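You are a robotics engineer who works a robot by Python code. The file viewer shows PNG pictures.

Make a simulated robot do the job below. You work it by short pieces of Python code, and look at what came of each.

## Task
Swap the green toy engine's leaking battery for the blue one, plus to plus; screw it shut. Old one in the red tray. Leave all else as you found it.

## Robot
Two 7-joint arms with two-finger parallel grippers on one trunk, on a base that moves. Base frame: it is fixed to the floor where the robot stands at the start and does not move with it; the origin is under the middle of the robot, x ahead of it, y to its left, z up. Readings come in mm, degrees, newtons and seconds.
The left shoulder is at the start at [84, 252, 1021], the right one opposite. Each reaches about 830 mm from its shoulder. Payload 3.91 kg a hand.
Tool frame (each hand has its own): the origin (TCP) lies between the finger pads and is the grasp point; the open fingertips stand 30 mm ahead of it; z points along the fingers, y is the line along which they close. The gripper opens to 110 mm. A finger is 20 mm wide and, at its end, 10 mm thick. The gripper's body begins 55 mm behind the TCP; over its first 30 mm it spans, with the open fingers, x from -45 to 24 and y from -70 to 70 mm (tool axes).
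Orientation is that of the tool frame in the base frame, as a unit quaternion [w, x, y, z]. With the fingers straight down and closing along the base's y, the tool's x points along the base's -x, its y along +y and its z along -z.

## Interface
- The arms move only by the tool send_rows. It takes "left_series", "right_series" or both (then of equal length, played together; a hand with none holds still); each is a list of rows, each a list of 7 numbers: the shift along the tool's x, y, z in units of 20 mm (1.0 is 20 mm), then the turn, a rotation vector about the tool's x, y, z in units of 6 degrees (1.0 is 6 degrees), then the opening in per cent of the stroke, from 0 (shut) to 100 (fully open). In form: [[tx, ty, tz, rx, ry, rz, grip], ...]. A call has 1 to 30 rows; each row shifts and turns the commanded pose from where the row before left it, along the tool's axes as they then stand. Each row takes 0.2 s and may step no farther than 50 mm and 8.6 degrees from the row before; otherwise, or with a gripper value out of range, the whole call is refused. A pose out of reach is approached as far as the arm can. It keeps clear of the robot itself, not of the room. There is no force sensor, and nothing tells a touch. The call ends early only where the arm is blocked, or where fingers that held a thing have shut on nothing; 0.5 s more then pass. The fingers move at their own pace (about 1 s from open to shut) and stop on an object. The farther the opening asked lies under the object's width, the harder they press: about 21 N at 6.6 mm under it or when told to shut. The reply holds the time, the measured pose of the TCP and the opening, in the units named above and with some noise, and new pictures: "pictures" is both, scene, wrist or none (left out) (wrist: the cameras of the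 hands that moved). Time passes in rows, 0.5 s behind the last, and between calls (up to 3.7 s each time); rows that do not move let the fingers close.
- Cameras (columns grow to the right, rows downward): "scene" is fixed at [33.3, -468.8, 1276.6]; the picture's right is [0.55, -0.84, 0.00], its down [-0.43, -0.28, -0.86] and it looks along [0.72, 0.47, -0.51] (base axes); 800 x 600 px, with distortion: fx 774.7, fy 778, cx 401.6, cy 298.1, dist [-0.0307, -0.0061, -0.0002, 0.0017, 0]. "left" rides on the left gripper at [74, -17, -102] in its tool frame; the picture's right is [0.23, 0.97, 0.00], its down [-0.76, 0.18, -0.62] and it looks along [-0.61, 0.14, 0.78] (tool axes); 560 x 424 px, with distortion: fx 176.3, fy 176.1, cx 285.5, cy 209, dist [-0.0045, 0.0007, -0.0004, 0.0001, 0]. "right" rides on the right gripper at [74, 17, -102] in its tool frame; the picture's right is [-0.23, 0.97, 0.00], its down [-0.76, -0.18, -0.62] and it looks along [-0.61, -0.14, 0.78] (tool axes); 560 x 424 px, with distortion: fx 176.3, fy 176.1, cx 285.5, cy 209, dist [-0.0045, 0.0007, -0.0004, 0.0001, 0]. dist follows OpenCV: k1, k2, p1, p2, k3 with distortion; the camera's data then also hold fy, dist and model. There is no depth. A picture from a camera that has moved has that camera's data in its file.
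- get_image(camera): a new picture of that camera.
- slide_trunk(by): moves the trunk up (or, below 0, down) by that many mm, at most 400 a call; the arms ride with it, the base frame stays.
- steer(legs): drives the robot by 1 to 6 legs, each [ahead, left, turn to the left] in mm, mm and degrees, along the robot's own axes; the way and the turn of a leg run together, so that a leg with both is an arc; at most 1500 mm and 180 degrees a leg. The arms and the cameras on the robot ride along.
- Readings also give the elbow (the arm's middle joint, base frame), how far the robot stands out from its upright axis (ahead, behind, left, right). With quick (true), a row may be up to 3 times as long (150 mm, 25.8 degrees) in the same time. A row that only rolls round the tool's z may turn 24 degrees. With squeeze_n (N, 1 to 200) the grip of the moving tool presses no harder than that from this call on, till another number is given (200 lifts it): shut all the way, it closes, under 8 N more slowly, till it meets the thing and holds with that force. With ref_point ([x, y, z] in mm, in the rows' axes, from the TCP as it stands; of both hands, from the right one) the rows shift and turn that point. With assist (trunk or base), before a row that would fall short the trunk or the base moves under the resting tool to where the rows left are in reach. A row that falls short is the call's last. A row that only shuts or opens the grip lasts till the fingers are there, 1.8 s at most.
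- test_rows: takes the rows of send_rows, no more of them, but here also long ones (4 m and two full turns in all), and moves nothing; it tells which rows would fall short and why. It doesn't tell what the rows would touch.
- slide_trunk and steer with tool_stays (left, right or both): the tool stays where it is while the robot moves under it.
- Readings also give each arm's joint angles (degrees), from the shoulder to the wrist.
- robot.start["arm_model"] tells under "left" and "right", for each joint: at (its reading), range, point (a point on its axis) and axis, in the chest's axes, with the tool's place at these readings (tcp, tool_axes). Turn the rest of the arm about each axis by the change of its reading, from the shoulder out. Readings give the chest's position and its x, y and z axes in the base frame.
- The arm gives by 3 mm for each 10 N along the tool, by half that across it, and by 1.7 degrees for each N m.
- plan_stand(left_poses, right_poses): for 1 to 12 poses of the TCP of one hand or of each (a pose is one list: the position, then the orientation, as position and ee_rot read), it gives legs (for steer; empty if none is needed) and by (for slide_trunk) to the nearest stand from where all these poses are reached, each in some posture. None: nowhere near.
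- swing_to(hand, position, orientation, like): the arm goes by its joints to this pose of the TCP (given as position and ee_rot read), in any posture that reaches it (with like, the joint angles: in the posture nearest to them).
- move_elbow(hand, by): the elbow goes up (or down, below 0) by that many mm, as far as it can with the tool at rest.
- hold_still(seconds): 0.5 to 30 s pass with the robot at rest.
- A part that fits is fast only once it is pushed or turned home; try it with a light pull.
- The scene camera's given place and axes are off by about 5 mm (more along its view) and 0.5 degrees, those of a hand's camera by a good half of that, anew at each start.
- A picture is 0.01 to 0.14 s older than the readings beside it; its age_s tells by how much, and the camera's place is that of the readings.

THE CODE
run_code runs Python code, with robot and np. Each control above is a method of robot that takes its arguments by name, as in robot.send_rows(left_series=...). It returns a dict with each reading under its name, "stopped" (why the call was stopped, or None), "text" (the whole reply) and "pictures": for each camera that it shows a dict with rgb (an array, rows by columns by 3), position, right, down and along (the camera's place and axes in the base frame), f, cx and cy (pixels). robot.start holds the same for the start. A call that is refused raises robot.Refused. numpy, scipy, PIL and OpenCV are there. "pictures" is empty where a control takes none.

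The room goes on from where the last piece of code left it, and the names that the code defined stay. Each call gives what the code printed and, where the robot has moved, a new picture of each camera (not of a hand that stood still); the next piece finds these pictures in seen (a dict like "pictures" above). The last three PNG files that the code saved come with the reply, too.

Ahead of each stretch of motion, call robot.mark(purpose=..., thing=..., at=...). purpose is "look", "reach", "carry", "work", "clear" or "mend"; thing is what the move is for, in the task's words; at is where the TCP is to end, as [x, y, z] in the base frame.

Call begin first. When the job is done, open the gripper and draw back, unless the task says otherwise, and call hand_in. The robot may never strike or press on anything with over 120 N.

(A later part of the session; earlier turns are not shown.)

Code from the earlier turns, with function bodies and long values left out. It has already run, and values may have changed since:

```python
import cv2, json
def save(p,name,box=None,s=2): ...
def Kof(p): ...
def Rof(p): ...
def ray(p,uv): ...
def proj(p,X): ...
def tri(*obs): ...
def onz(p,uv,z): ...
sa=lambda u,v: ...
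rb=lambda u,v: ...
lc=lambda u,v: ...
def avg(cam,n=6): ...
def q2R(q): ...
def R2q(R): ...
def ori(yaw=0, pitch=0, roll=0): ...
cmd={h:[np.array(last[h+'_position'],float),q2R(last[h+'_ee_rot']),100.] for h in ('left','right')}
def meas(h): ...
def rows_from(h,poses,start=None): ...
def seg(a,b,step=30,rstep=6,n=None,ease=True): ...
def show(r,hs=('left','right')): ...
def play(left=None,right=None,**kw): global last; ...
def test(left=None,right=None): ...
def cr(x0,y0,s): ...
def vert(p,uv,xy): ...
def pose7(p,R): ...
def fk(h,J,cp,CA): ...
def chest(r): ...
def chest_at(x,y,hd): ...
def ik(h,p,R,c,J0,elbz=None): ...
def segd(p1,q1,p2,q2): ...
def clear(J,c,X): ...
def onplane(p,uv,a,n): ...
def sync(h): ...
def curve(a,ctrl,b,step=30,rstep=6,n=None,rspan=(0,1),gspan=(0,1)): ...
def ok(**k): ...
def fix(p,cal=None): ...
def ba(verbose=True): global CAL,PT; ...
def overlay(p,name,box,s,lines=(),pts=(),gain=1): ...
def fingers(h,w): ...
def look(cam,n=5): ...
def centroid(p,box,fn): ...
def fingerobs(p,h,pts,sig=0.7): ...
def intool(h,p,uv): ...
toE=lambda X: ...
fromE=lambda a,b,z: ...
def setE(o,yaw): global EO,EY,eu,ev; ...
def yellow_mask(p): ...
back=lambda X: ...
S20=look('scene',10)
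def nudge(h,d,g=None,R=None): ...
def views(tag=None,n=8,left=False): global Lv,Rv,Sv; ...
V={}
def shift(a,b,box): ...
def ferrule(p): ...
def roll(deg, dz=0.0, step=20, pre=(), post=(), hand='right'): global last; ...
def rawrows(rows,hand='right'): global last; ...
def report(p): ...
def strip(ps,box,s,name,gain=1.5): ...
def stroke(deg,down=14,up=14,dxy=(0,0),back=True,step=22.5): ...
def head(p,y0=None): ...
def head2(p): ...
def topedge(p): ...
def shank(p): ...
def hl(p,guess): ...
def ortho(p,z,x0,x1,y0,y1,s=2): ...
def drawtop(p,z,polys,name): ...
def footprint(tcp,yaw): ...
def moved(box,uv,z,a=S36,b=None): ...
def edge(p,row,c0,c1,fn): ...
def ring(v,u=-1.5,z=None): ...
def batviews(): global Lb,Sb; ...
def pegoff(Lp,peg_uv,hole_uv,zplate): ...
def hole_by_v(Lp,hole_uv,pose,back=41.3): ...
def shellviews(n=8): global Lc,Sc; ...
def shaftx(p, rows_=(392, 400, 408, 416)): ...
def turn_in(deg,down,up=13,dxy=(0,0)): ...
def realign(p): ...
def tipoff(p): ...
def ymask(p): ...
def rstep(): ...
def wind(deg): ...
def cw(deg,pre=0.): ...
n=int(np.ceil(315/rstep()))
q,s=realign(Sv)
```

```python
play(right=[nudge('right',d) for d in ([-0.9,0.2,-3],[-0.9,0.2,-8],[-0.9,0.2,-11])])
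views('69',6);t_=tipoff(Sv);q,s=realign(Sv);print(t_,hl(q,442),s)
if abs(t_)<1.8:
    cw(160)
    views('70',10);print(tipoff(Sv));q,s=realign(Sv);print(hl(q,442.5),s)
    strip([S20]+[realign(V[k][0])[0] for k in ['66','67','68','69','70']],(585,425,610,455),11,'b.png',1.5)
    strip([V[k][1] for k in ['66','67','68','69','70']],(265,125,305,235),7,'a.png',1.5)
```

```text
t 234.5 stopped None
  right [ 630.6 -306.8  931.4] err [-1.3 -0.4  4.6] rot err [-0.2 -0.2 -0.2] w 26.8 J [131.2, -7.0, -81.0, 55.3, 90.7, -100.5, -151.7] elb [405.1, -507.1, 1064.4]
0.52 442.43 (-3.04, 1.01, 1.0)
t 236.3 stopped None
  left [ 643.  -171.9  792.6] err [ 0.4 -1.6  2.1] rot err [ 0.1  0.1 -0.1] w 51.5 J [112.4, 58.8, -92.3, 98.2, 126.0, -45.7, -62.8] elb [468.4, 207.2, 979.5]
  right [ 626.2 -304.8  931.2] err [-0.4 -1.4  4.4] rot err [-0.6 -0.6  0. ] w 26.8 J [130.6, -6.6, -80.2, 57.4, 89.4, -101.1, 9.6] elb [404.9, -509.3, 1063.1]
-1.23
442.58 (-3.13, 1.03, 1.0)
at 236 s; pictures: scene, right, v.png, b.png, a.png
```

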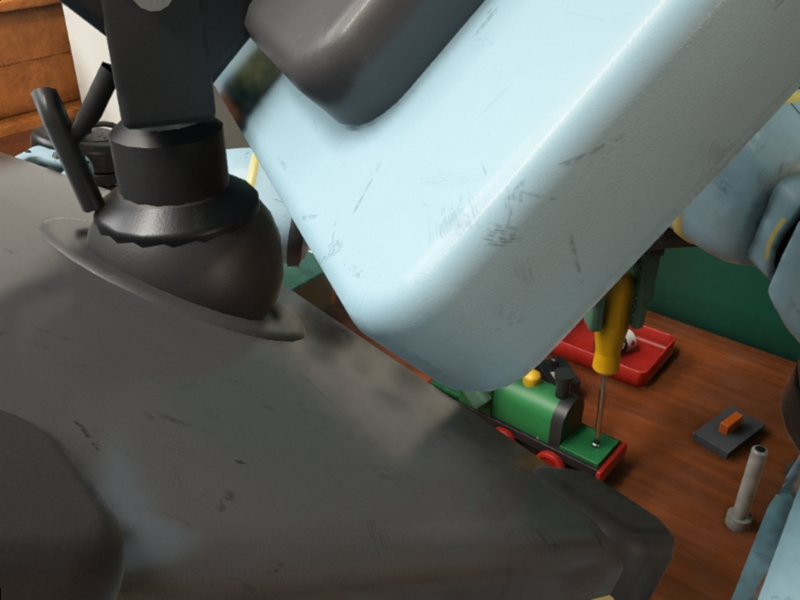

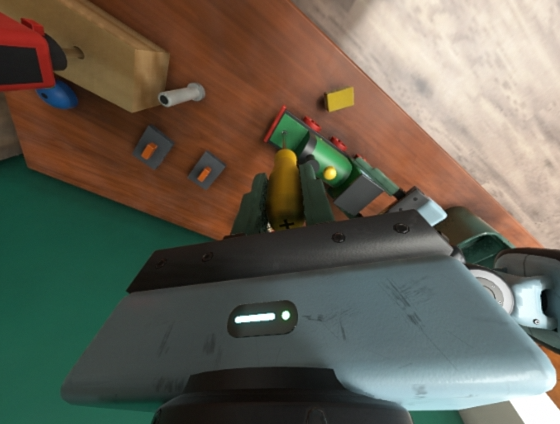

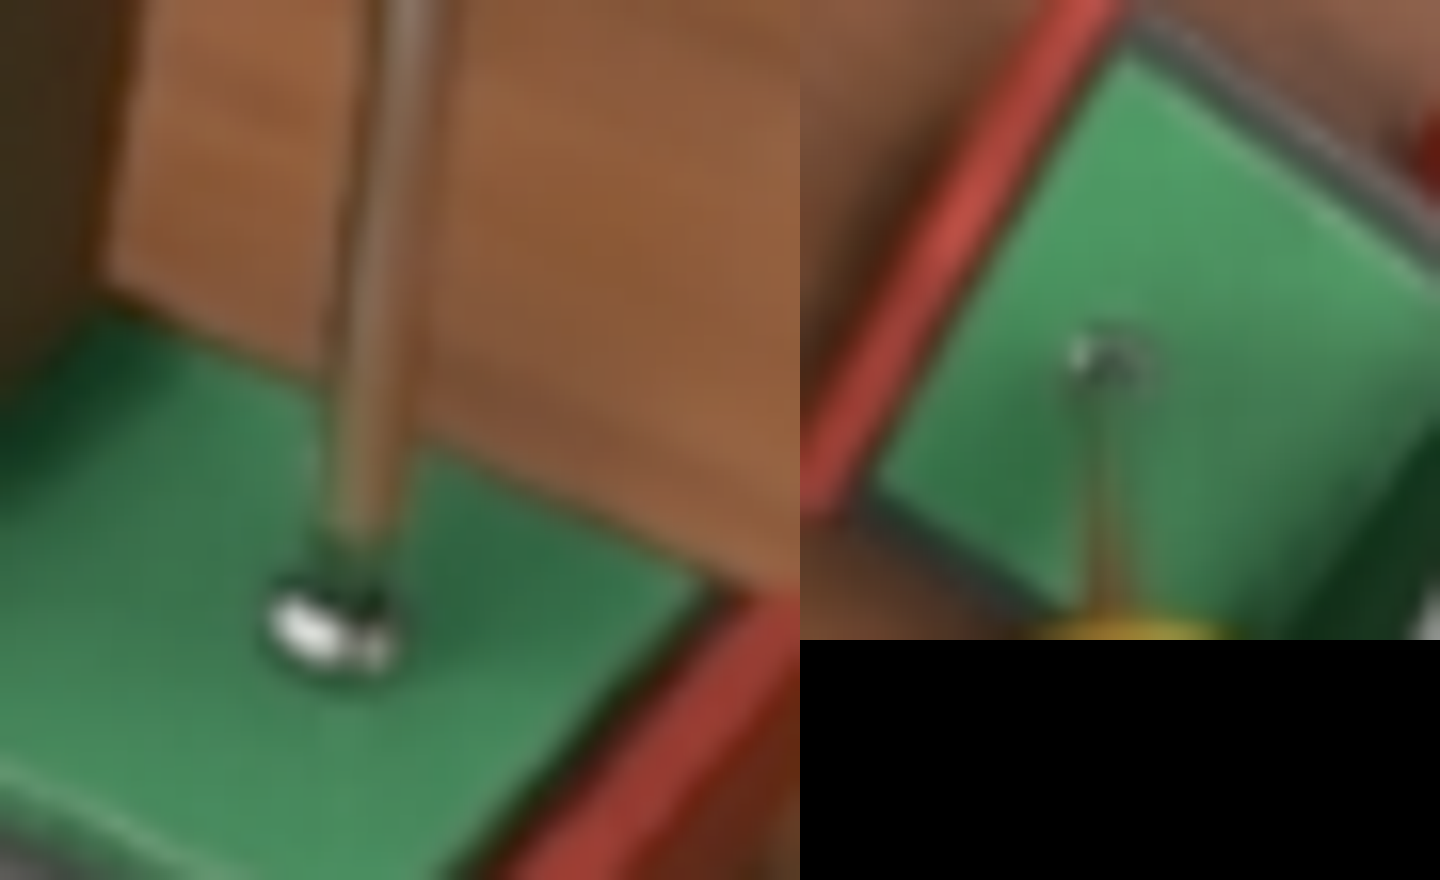

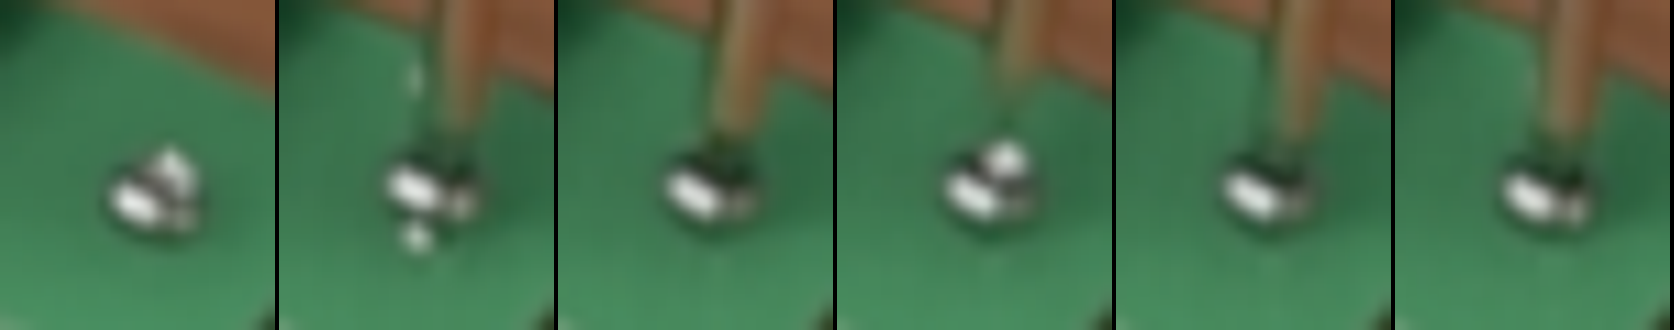

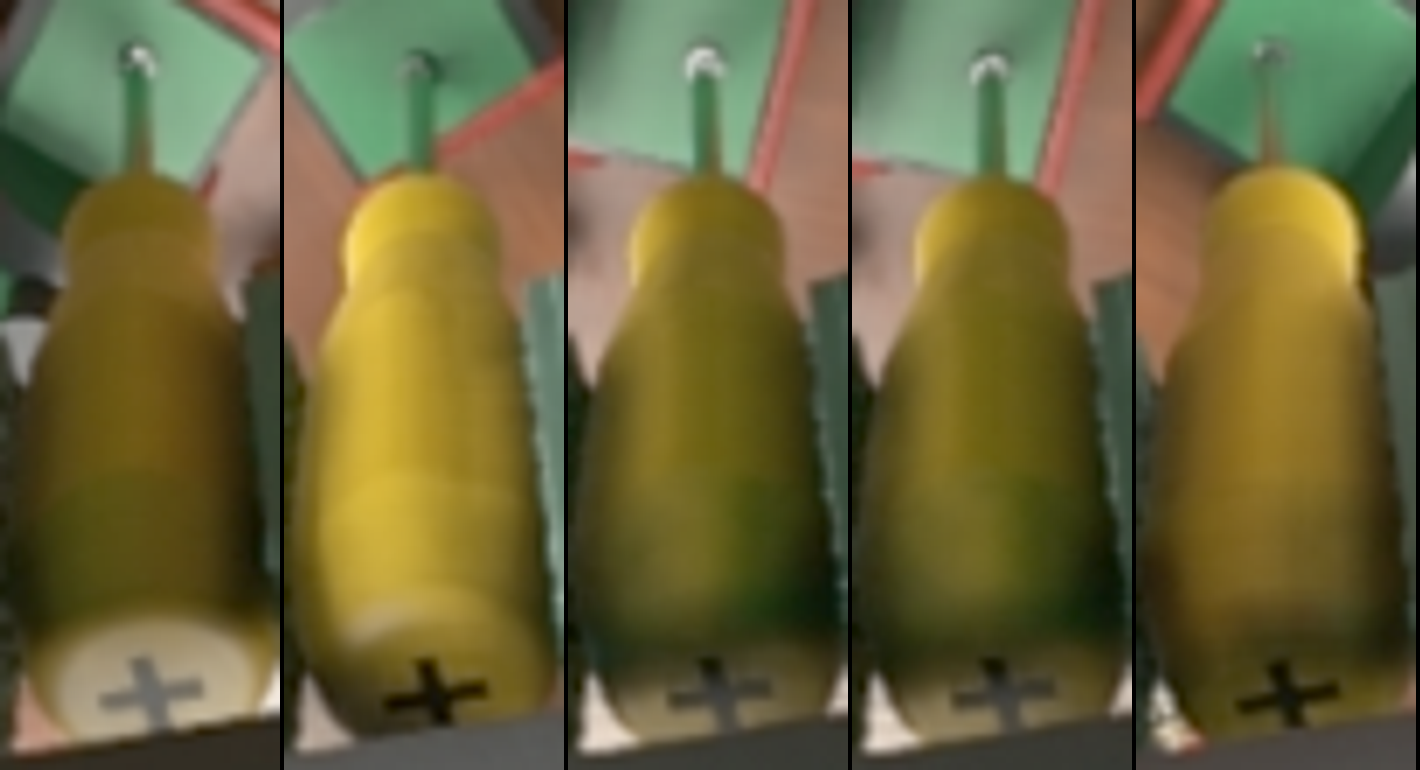

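```python
cw(155,0.4)
views('71',10);print(tipoff(Sv));q,s=realign(Sv);print(hl(q,442.7),s)
strip([S20]+[realign(V[k][0])[0] for k in ['66','67','69','70','71']],(585,425,610,455),11,'b.png',1.5)
strip([V[k][1] for k in ['67','69','70','71']],(265,125,305,235),7,'a.png',1.5)
```

```text
t 238.3 stopped None
  left [ 643.  -172.   792.6] err [ 0.4 -1.7  2.1] rot err [-0.   0.2 -0.2] w 51.5 J [112.4, 58.7, -92.3, 98.2, 126.1, -45.7, -62.9] elb [468.4, 207.2, 979.5]
  right [ 631.  -305.3  930.5] err [-1.6 -1.2  4.1] rot err [-0.2  0.4  0.2] w 26.8 J [131.8, -7.4, -82.5, 54.4, 92.3, -99.9, 162.4] elb [405.1, -501.8, 1067.8]
1.5
442.72 (-3.03, 1.08, 1.0)
at 238 s; pictures: scene, right, v.png, b.png, a.png
```

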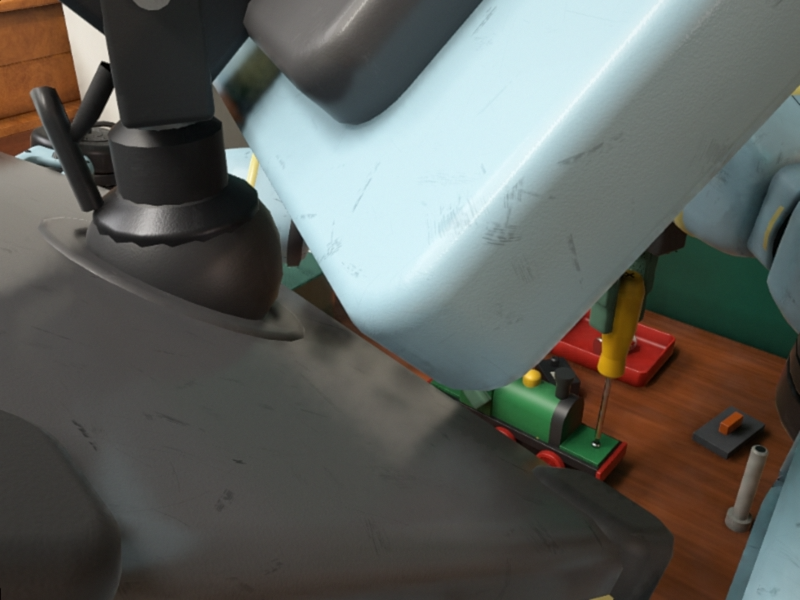

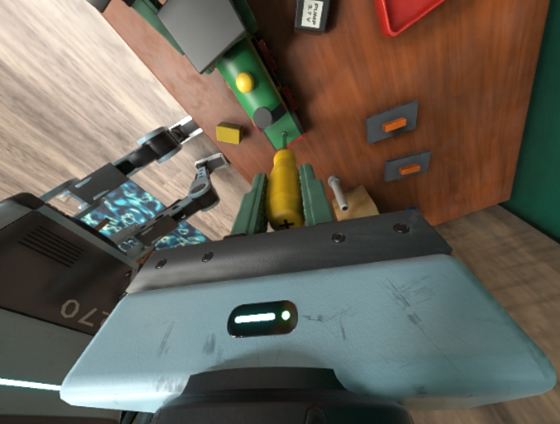

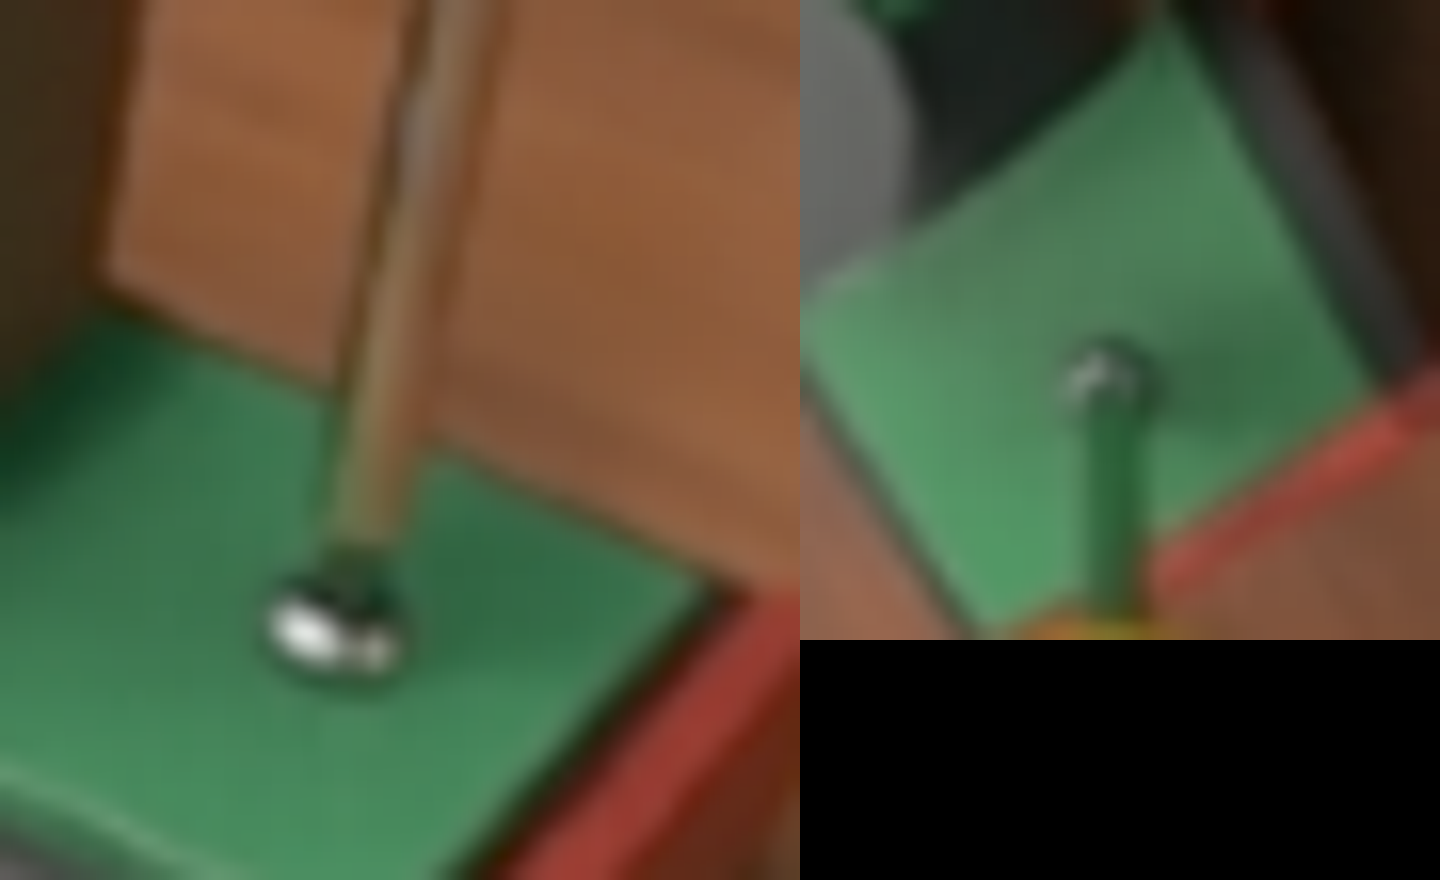

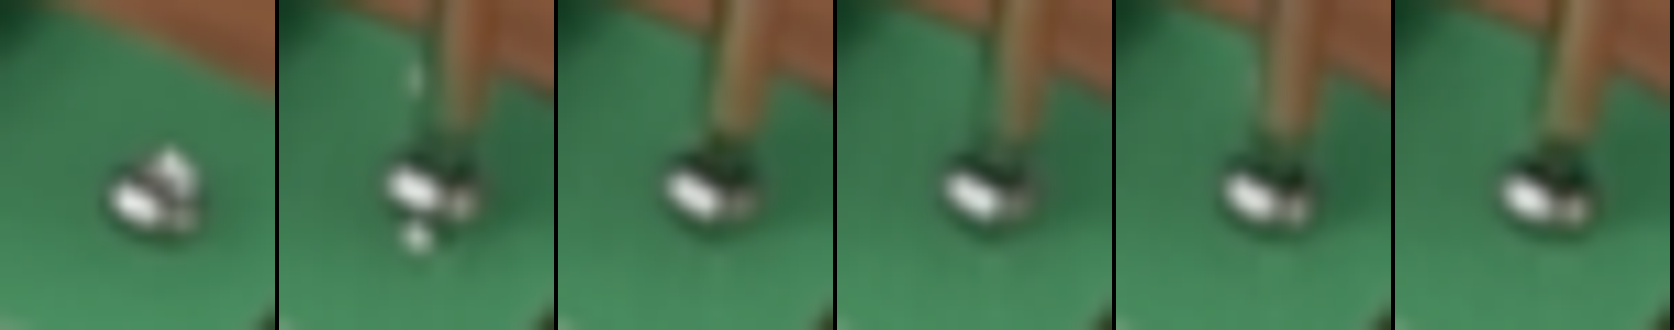

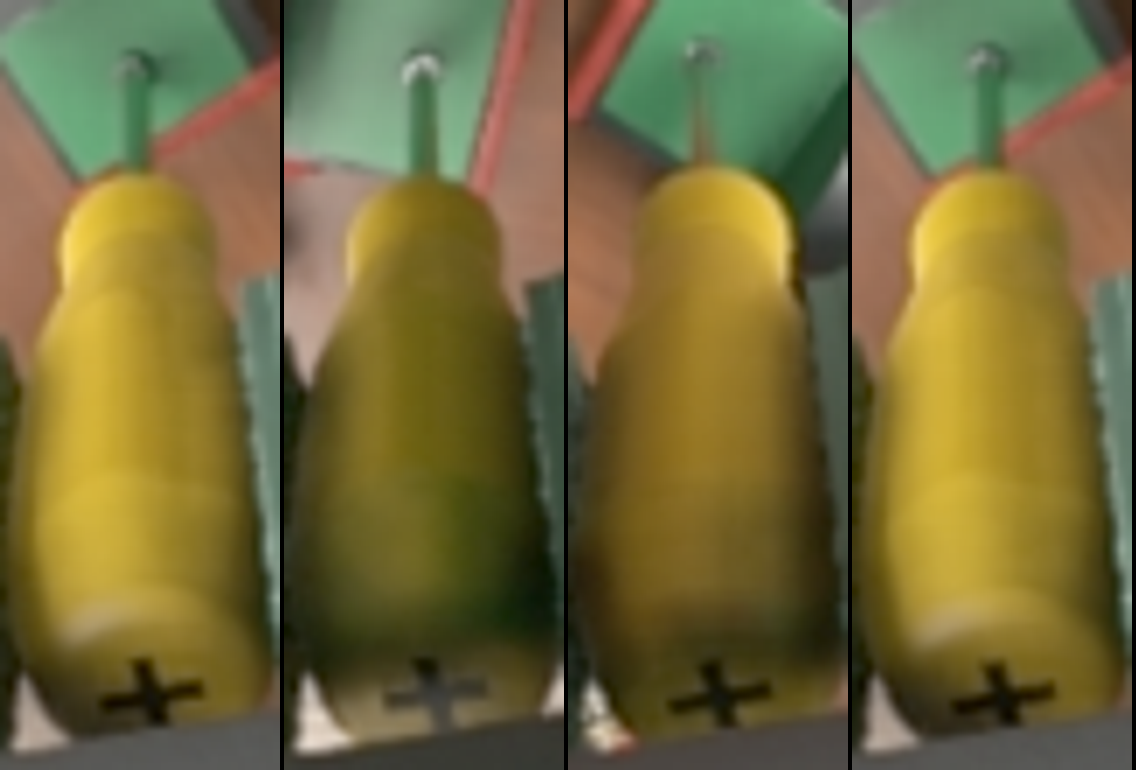

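```python
rawrows([[0,0,-7/20,0,0,0,0],[0,0,-6/20,0,0,0,0]])
views('72',16);print(tipoff(Sv));q,s=realign(Sv);print(hl(q,442.7),s,head2(q),hl(S20,443),head2(S20))
for k in ['58','59','61','62','64','68','72']:
    q,s=realign(V[k][0]);print(k,head2(q),s)
for box in [(520,400,590,440),(604,442,630,470),(575,452,612,480),(560,435,590,465),(560,448,630,480)]:
    print(box,shift(S20,Sv,box))
strip([S20,Sv],(550,410,635,485),10,'b.png',1.5)
```

```text
t 239.2 stopped None
  left [ 643.1 -172.   792.6] err [ 0.5 -1.7  2.1] rot err [-0.   0.2 -0.2] w 51.5 J [112.4, 58.8, -92.3, 98.2, 126.1, -45.7, -62.9] elb [468.4, 207.2, 979.5]
  right [ 631.  -305.7  937.9] err [-1.6 -1.6 -1.5] rot err [0.1 0.1 0.3] w 26.8 J [132.4, -7.4, -81.8, 54.3, 92.3, -100.3, 162.5] elb [403.9, -503.3, 1072.6]
0.49
442.68 (-3.08, 1.09, 1.0) (598.61, 441.67, 49.9) 443.04 (598.89, 442.04, 51.6)
58 (598.63, 440.31, 68.6) (-3.02, 1.01, 1.0)
59 (598.76, 440.77, 71.5) (-3.22, 1.01, 1.0)
61 (598.71, 441.09, 63.1) (-3.25, 1.04, 1.0)
62 (598.89, 441.19, 53.6) (-3.28, 1.02, 1.0)
64 (598.67, 441.39, 60.8) (-2.99, 0.92, 1.0)
68 (598.69, 441.09, 50.5) (-3.07, 0.99, 1.0)
72 (598.61, 441.67, 49.9) (-3.08, 1.09, 1.0)
(520, 400, 590, 440) (-3.08, 1.09, 1.0)
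(604, 442, 630, 470) (-2.76, 0.9, 0.98)
(575, 452, 612, 480) (-3.49, 1.4, 0.92)
(560, 435, 590, 465) (-3.27, 1.41, 0.98)
(560, 448, 630, 480) (-3.27, 1.29, 0.94)
at 239 s; pictures: scene, right, v.png, b.png
```

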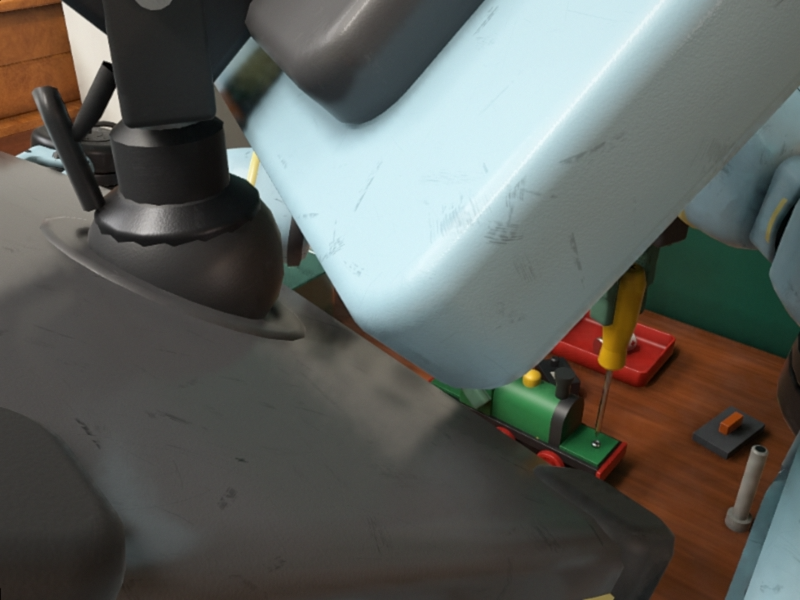

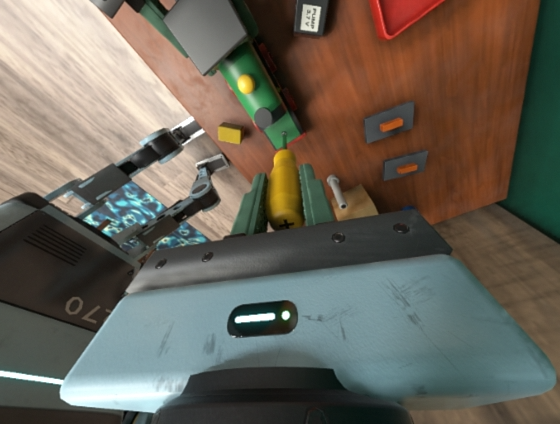

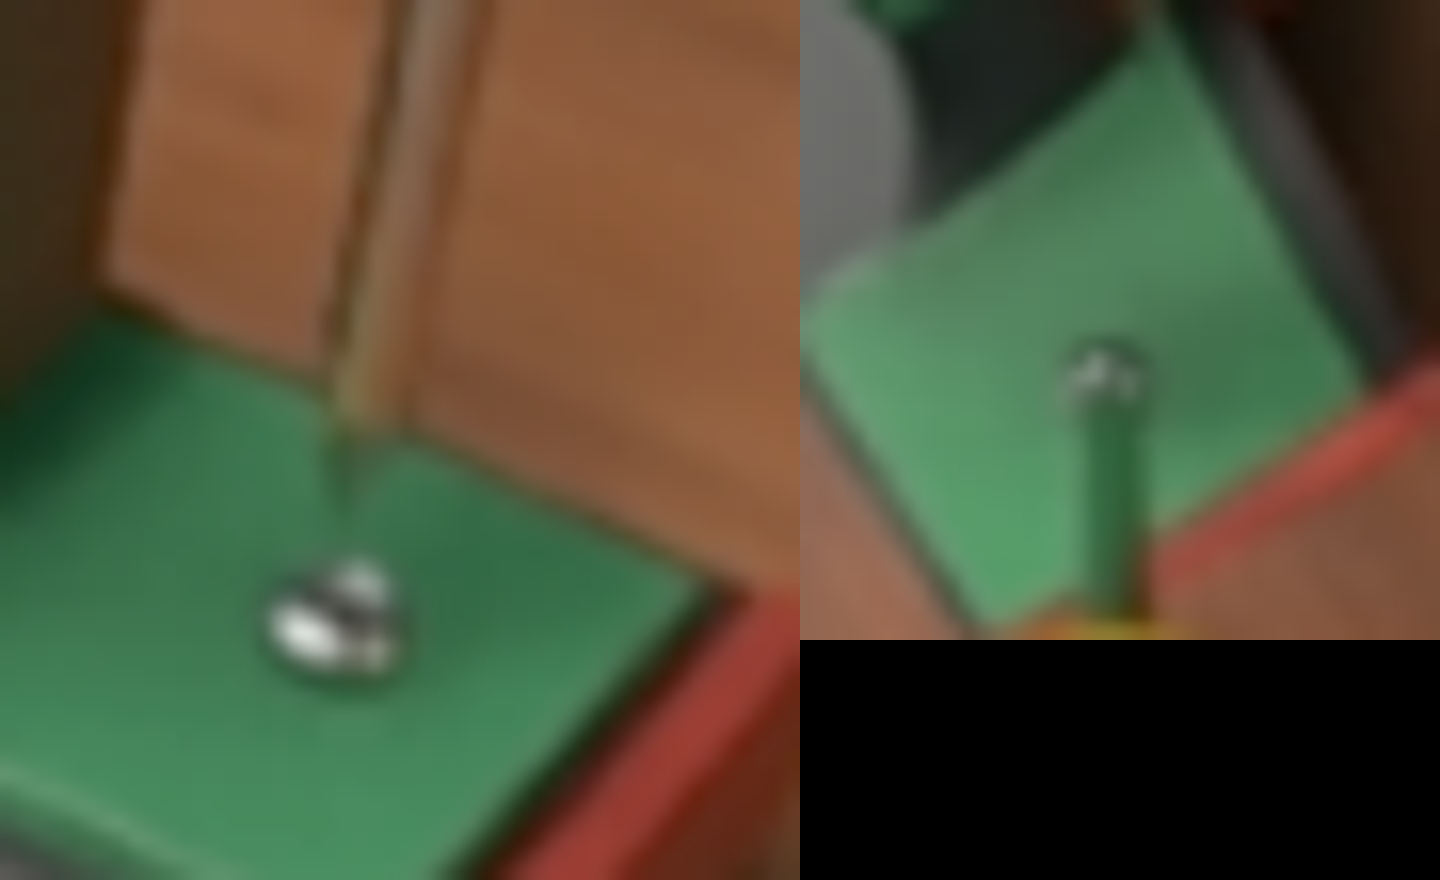

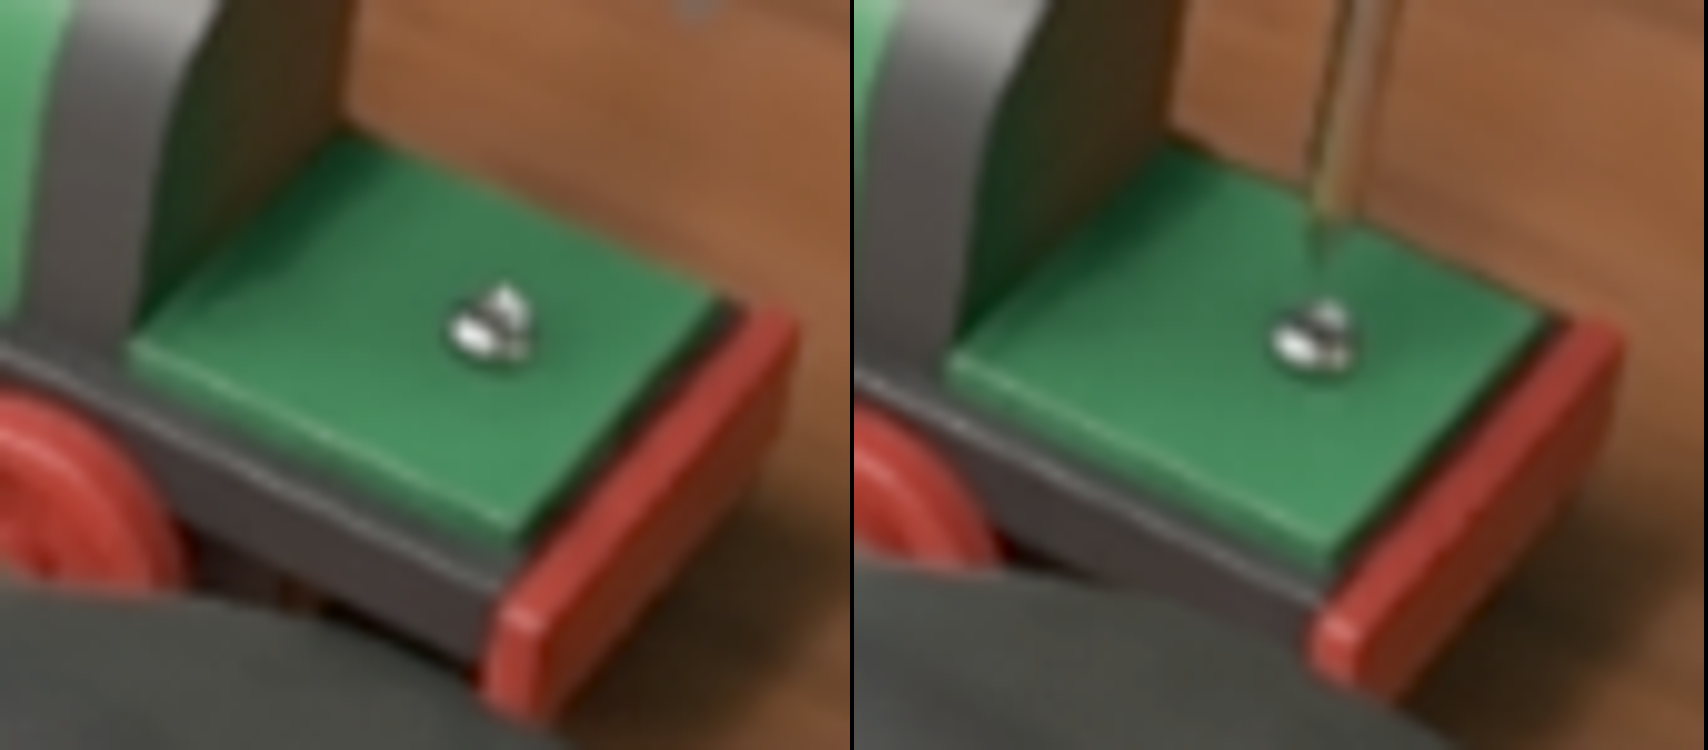

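```python
n=int(np.ceil(220/rstep()))
rawrows([[0,0,0,0,0,-220/n/6,0]]*n+[[0,0,3/20,0,0,0,0]])
views('73',10);print(tipoff(Sv),cmd['right'][1].as_matrix())
```

```text
t 241.7 stopped None
  left [ 643.2 -172.   792.6] err [ 0.6 -1.7  2.1] rot err [ 0.   0.2 -0.3] w 51.5 J [112.4, 58.8, -92.3, 98.2, 126.1, -45.7, -63.0] elb [468.4, 207.2, 979.5]
  right [ 627.7 -307.6  935.7] err [ 0.3 -1.  -0.7] rot err [-0.1  0.1  0.1] w 26.8 J [131.1, -6.6, -80.0, 56.2, 90.5, -101.4, -56.5] elb [403.5, -507.7, 1066.1]
-1.57 [[ 0.2 -1.   0. ]
 [-1.  -0.2  0. ]
 [-0.   0.  -1. ]]
at 242 s; pictures: scene, right, v.png
```

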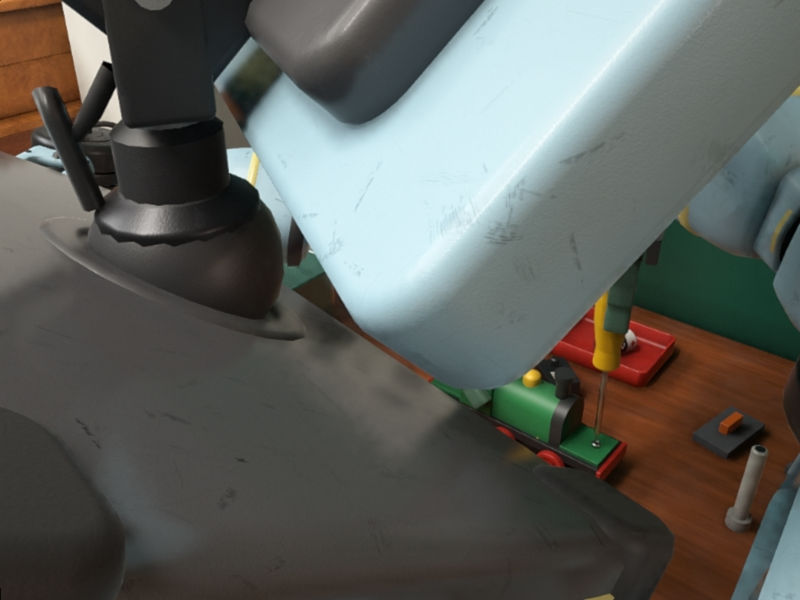

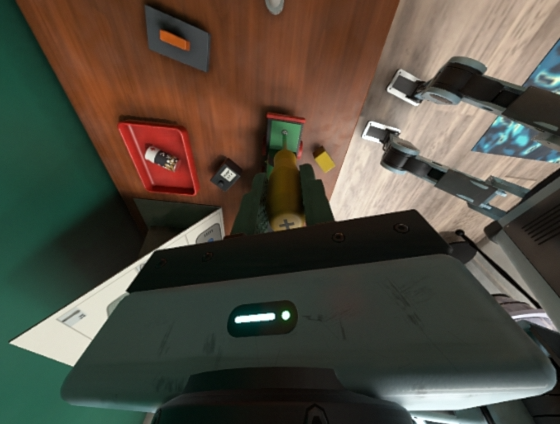

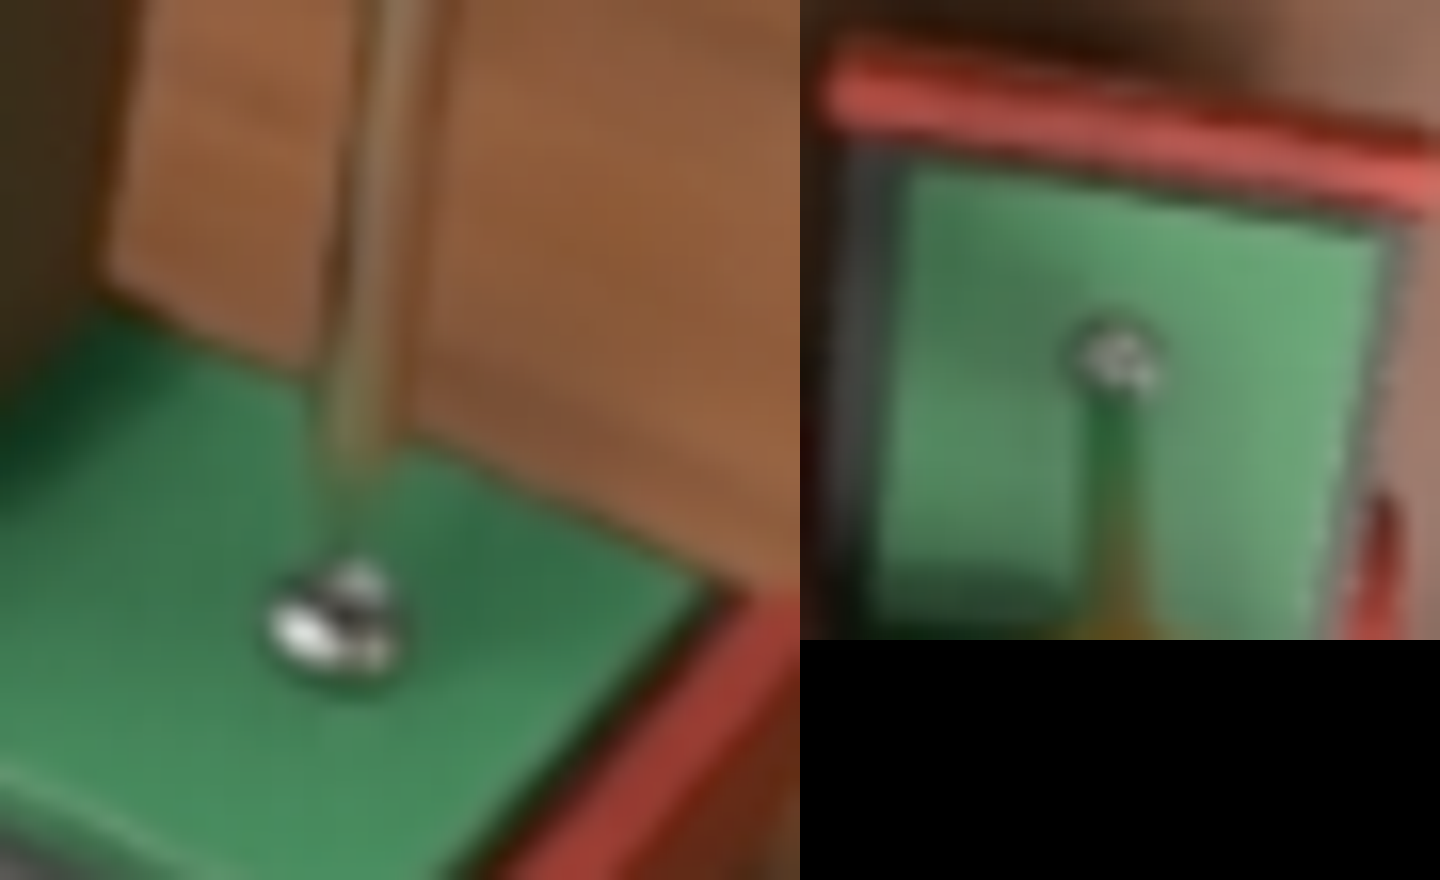

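```python
play(right=[nudge('right',d) for d in ([-0.3,-0.9,-3],[-0.3,-0.9,-7.5],[-0.3,-0.9,-10.3])])
views('74',10);t_=tipoff(Sv);q,s=realign(Sv);print(t_,hl(q,442.7),s)
if abs(t_)<1.8:
    cw(125)
    views('75',10);print(tipoff(Sv));q,s=realign(Sv);print(hl(q,442.7),s)
    strip([V[k][0] for k in ['69','70','71','74','75']],(584,430,608,455),14,'b.png',1.5)
    strip([V[k][1] for k in ['70','71','74','75']],(265,125,305,235),7,'a.png',1.5)
```

```text
t 242.6 stopped None
  right [ 626.9 -308.3  929.6] err [-0.2 -0.8  3.5] rot err [ 0.  -0.2 -0.2] w 26.8 J [130.4, -5.9, -80.1, 57.6, 89.9, -100.8, -55.6] elb [402.0, -512.0, 1062.5]
-0.95 442.82 (-3.15, 1.09, 1.0)
t 244.2 stopped None
  left [ 643.  -172.   792.6] err [ 0.4 -1.7  2.1] rot err [-0.  0. -0.] w 51.5 J [112.3, 58.7, -92.3, 98.1, 126.1, -45.7, -63.0] elb [466.3, 204.7, 981.5]
  right [ 629.  -304.3  929.7] err [ 0.3 -2.   3.6] rot err [-0.6 -0.   0. ] w 26.8 J [130.8, -7.2, -80.9, 55.9, 90.2, -100.8, 68.7] elb [403.1, -506.9, 1063.3]
0.38
442.73 (-3.14, 1.13, 1.0)
at 244 s; pictures: scene, right, v.png, b.png, a.png
```

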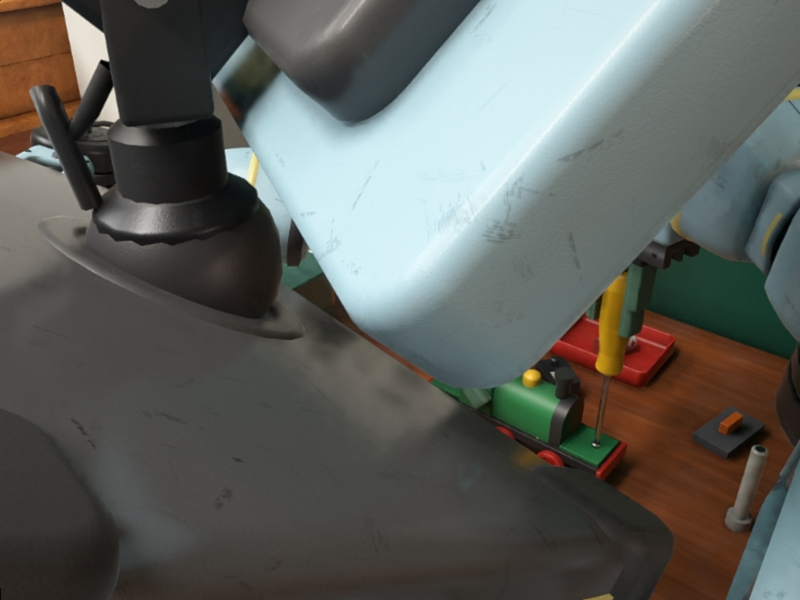

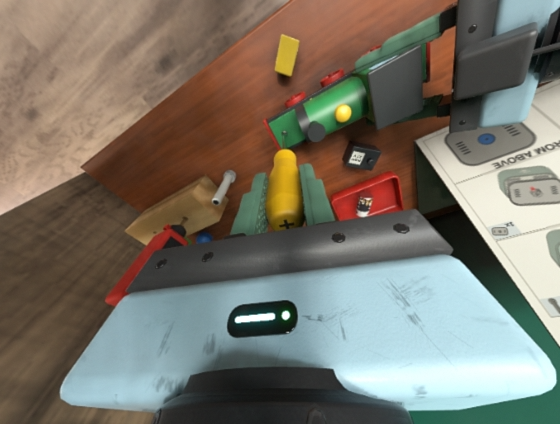

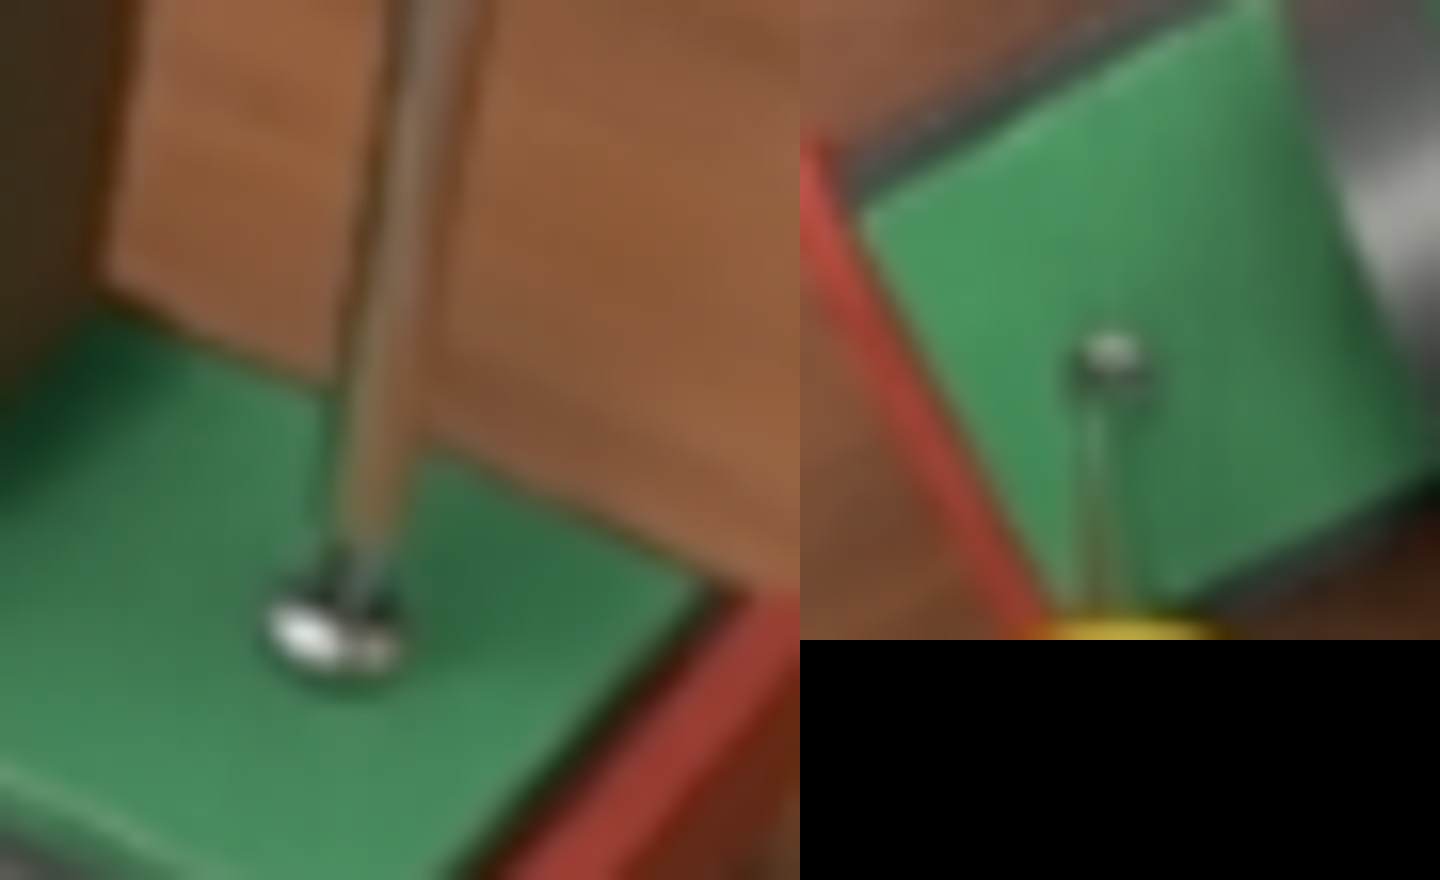

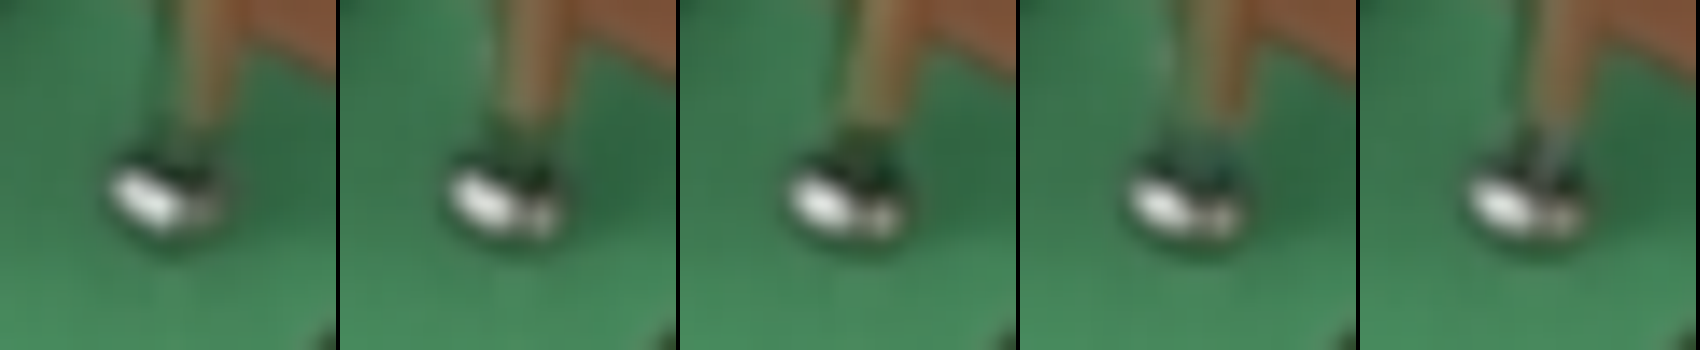

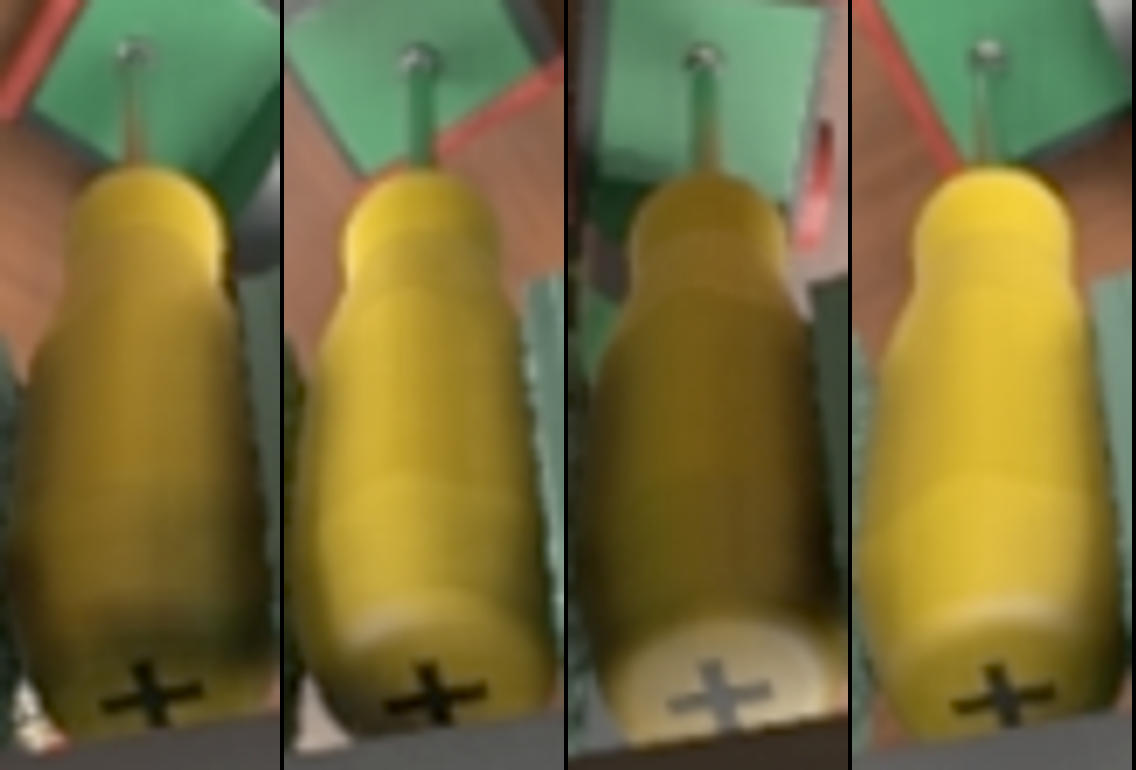

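```python
S75=look('scene',24)
def lowedge(p):
    im=p['rgb'].astype(float);g=im[...,1]-im[...,0]
    bg=np.median(g[451:455,591:601]);w=np.clip(1-g[445:452,592:600]/bg,0,1)
    return round(float(w.sum(0).mean()),3)
def hlabs(p):
    b=p['rgb'][...,2].astype(float)[440:450,590:597];w=np.clip(b-60,0,None);yy,xx=np.mgrid[440:450,590:597]
    return round(float((w*xx).sum()/w.sum()),2),round(float((w*yy).sum()/w.sum()),2),int(w.sum())
for k in ['67','68','69','70','71','72','73','74','75']:
    p=V[k][0];print(k,lowedge(p),hlabs(p),shift(V['67'][0],p,(560,445,625,466)))
print(lowedge(S75),hlabs(S75))
for k in ['71','74','75']:
    print(k);print(V[k][0]['rgb'][440:450,590:602,2])
```

```text
67 2.225 (594.04, 443.69, 936) (0.0, 0.0, 1.0)
68 2.127 (594.32, 443.38, 1105) (-0.09, 0.04, 1.0)
69 2.14 (594.11, 443.84, 967) (-0.08, 0.08, 1.0)
70 2.312 (593.86, 443.98, 899) (-0.15, 0.1, 0.99)
71 2.375 (593.71, 444.14, 865) (-0.12, 0.18, 0.99)
72 2.526 (593.83, 444.03, 872) (-0.17, 0.18, 0.99)
73 2.539 (593.74, 444.11, 813) (-0.17, 0.19, 0.99)
74 2.555 (593.72, 444.23, 746) (-0.21, 0.21, 0.99)
75 2.555 (593.78, 444.24, 852) (-0.24, 0.22, 0.99)
2.535 (593.77, 444.23, 846)
71
[[ 43  43  44  40  34  22  18  19  20  28  36  35]
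 [ 43  40  35  25  19  19  21  20  19  28  37  36]
 [ 42  41  51  57  28  13  19  18  12  20  32  36]
 [ 43  51  98 142 115  60  22  12  12  19  28  35]
 [ 43  47 111 196 206 136  58  35  46  33  27  34]
 [ 43  37  61 123 158 140  84  70  89  54  30  34]
 [ 45  42  36  45  65  70  51  53  68  43  30  35]
 [ 47  48  44  36  30  30  30  29  31  30  37  41]
 [ 49  50  51  49  45  39  36  34  35  41  46  48]
 [ 50  50  51  51  49  51  53  52  51  50  49  50]]
74
[[ 42  42  43  37  30  32  36  34  35  38  37  34]
 [ 43  41  34  24  23  32  34  35  33  34  36  34]
 [ 43  42  46  37  22  27  30  30  23  29  33  34]
 [ 44  50  90 114  95  47  24  21  19  28  30  33]
 [ 44  44 107 187 189 110  47  37  46  36  28  32]
 [ 45  35  60 122 153 137  84  69  84  52  31  32]
 [ 47  40  34  47  66  72  54  53  65  42  31  33]
 [ 47  46  43  34  29  29  28  29  31  31  37  40]
 [ 49  49  51  47  42  36  32  32  34  41  45  46]
 [ 50  49  51  50  52  52  53  53  52  49  47  48]]
75
[[ 43  42  43  44  38  24  27  44  46  37  36  33]
 [ 43  42  37  33  30  22  32  45  39  31  35  34]
 [ 43  43  51  47  29  18  32  37  24  22  32  34]
 [ 43  52  97 121 102  57  34  28  14  18  28  32]
 [ 44  46 111 191 196 134  66  45  43  33  28  32]
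 [ 45  36  63 128 159 147  90  70  78  53  34  32]
 [ 47  42  36  50  69  78  55  53  61  44  34  35]
 [ 48  47  43  36  31  32  29  30  32  32  38  41]
 [ 49  49  51  47  41  36  32  33  35  43  47  48]
 [ 50  49  51  50  51  53  52  53  51  50  49  50]]
at 244 s; pictures: none, as the robot has not moved
```

```python
for k in ['22','23','24','25','26','27']:
    p=V[k][0];print(k,hl(p,442.8),shift(S20,p,(520,400,590,440)),np.round(V[k][2][0],1),np.round(V[k][2][1].as_euler('zyx',degrees=True)[0]))
from scipy import ndimage,optimize
def regm(a,b,mask,x0,ch):
    A=ch(a['rgb'].astype(float));B=ch(b['rgb'].astype(float));yy,xx=np.nonzero(mask)
    Bs=ndimage.spline_filter(B)
    def f(x):
        v=ndimage.map_coordinates(Bs,[yy+x[1],xx+x[0]],order=3,prefilter=False);M=np.c_[v,np.ones_like(v)];c=np.linalg.lstsq(M,A[yy,xx],rcond=None)[0];return M@c-A[yy,xx]
    r=optimize.least_squares(f,x0,diff_step=1e-2);return np.round(r.x,3).tolist(),round(float(np.std(r.fun)),2)
def linemask(segs,w):
    m=np.zeros((600,800),np.uint8)
    for a,b in segs:cv2.line(m,a,b,1,w)
    return m>0
near=((566,446),(598,462));right=((603,460),(619,442));far=((604,431),(618,438))
mh=np.zeros((600,800),bool);mh[442:448,592:605]=True
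lum=lambda im:im.mean(2);grn=lambda im:im[...,1];gd=lambda im:im[...,1]-im[...,0]
for ref in (S20,V['22'][0]):
  for cur in (V['72'][0],S75):
    print('shell',regm(ref,cur,linemask([near,right],3),[-3,1.2],grn),regm(ref,cur,linemask([near,right,far],3),[-3,1.2],gd),'head',regm(ref,cur,mh,[-3,1.2],lum),regm(ref,cur,mh,[-3,1.2],gd))
print(S20['rgb'][439:449,593:605,2])
```

```text
22 443.07 (0.02, 0.02, 1.0) [ 630.5 -308.4  934.3] -84.0
23 443.11 (0.02, 0.05, 1.0) [ 633.4 -307.1  929. ] -84.0
24 443.11 (0.1, 0.1, 1.0) [ 631.5 -306.7  928.4] -144.0
25 442.95 (-0.25, 0.22, 1.0) [ 633.3 -309.2  927.8] -24.0
26 442.87 (-0.04, 0.14, 1.0) [ 632.4 -307.8  939.6] -114.0
27 442.43 (-0.1, 0.11, 1.0) [ 630.2 -305.2  937.9] -114.0
shell ([-3.335, 1.839], 5.0) ([-3.4, 1.632], 3.4) head ([-3.176, 1.077], 8.42) ([-2.893, 0.993], 1.42)
shell ([-3.432, 1.91], 4.96) ([-3.14, 1.726], 7.01) head ([-3.131, 1.192], 11.49) ([-2.781, 1.007], 2.17)
shell ([-3.252, 1.845], 5.79) ([-3.336, 1.398], 4.8) head ([-3.176, 1.067], 6.23) ([-3.054, 1.099], 1.45)
shell ([-3.36, 1.907], 5.4) ([-3.261, 1.554], 3.71) head ([-3.132, 1.169], 9.14) ([-2.945, 1.102], 1.65)
[[ 45  46  46  45  46  53  90 149  98  55  46  45]
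 [ 45  44  37  34  41  65 101 154 142  86  49  44]
 [ 45  44  49  69  47  49  65  92 125  88  48  43]
 [ 46  47  90 158 130  82  51  63  95  70  40  41]
 [ 45  39  97 201 210 164  81  48  57  46  33  40]
 [ 46  37  49 110 150 158  98  67  73  57  38  41]
 [ 48  45  34  37  59  74  55  52  67  55  39  41]
 [ 49  50  46  39  32  30  29  29  36  38  40  43]
 [ 49  49  50  48  46  42  38  35  38  44  47  48]
 [ 50  51  50  51  53  52  52  50  50  50  50  51]]
at 244 s; pictures: none, as the robot has not moved
```

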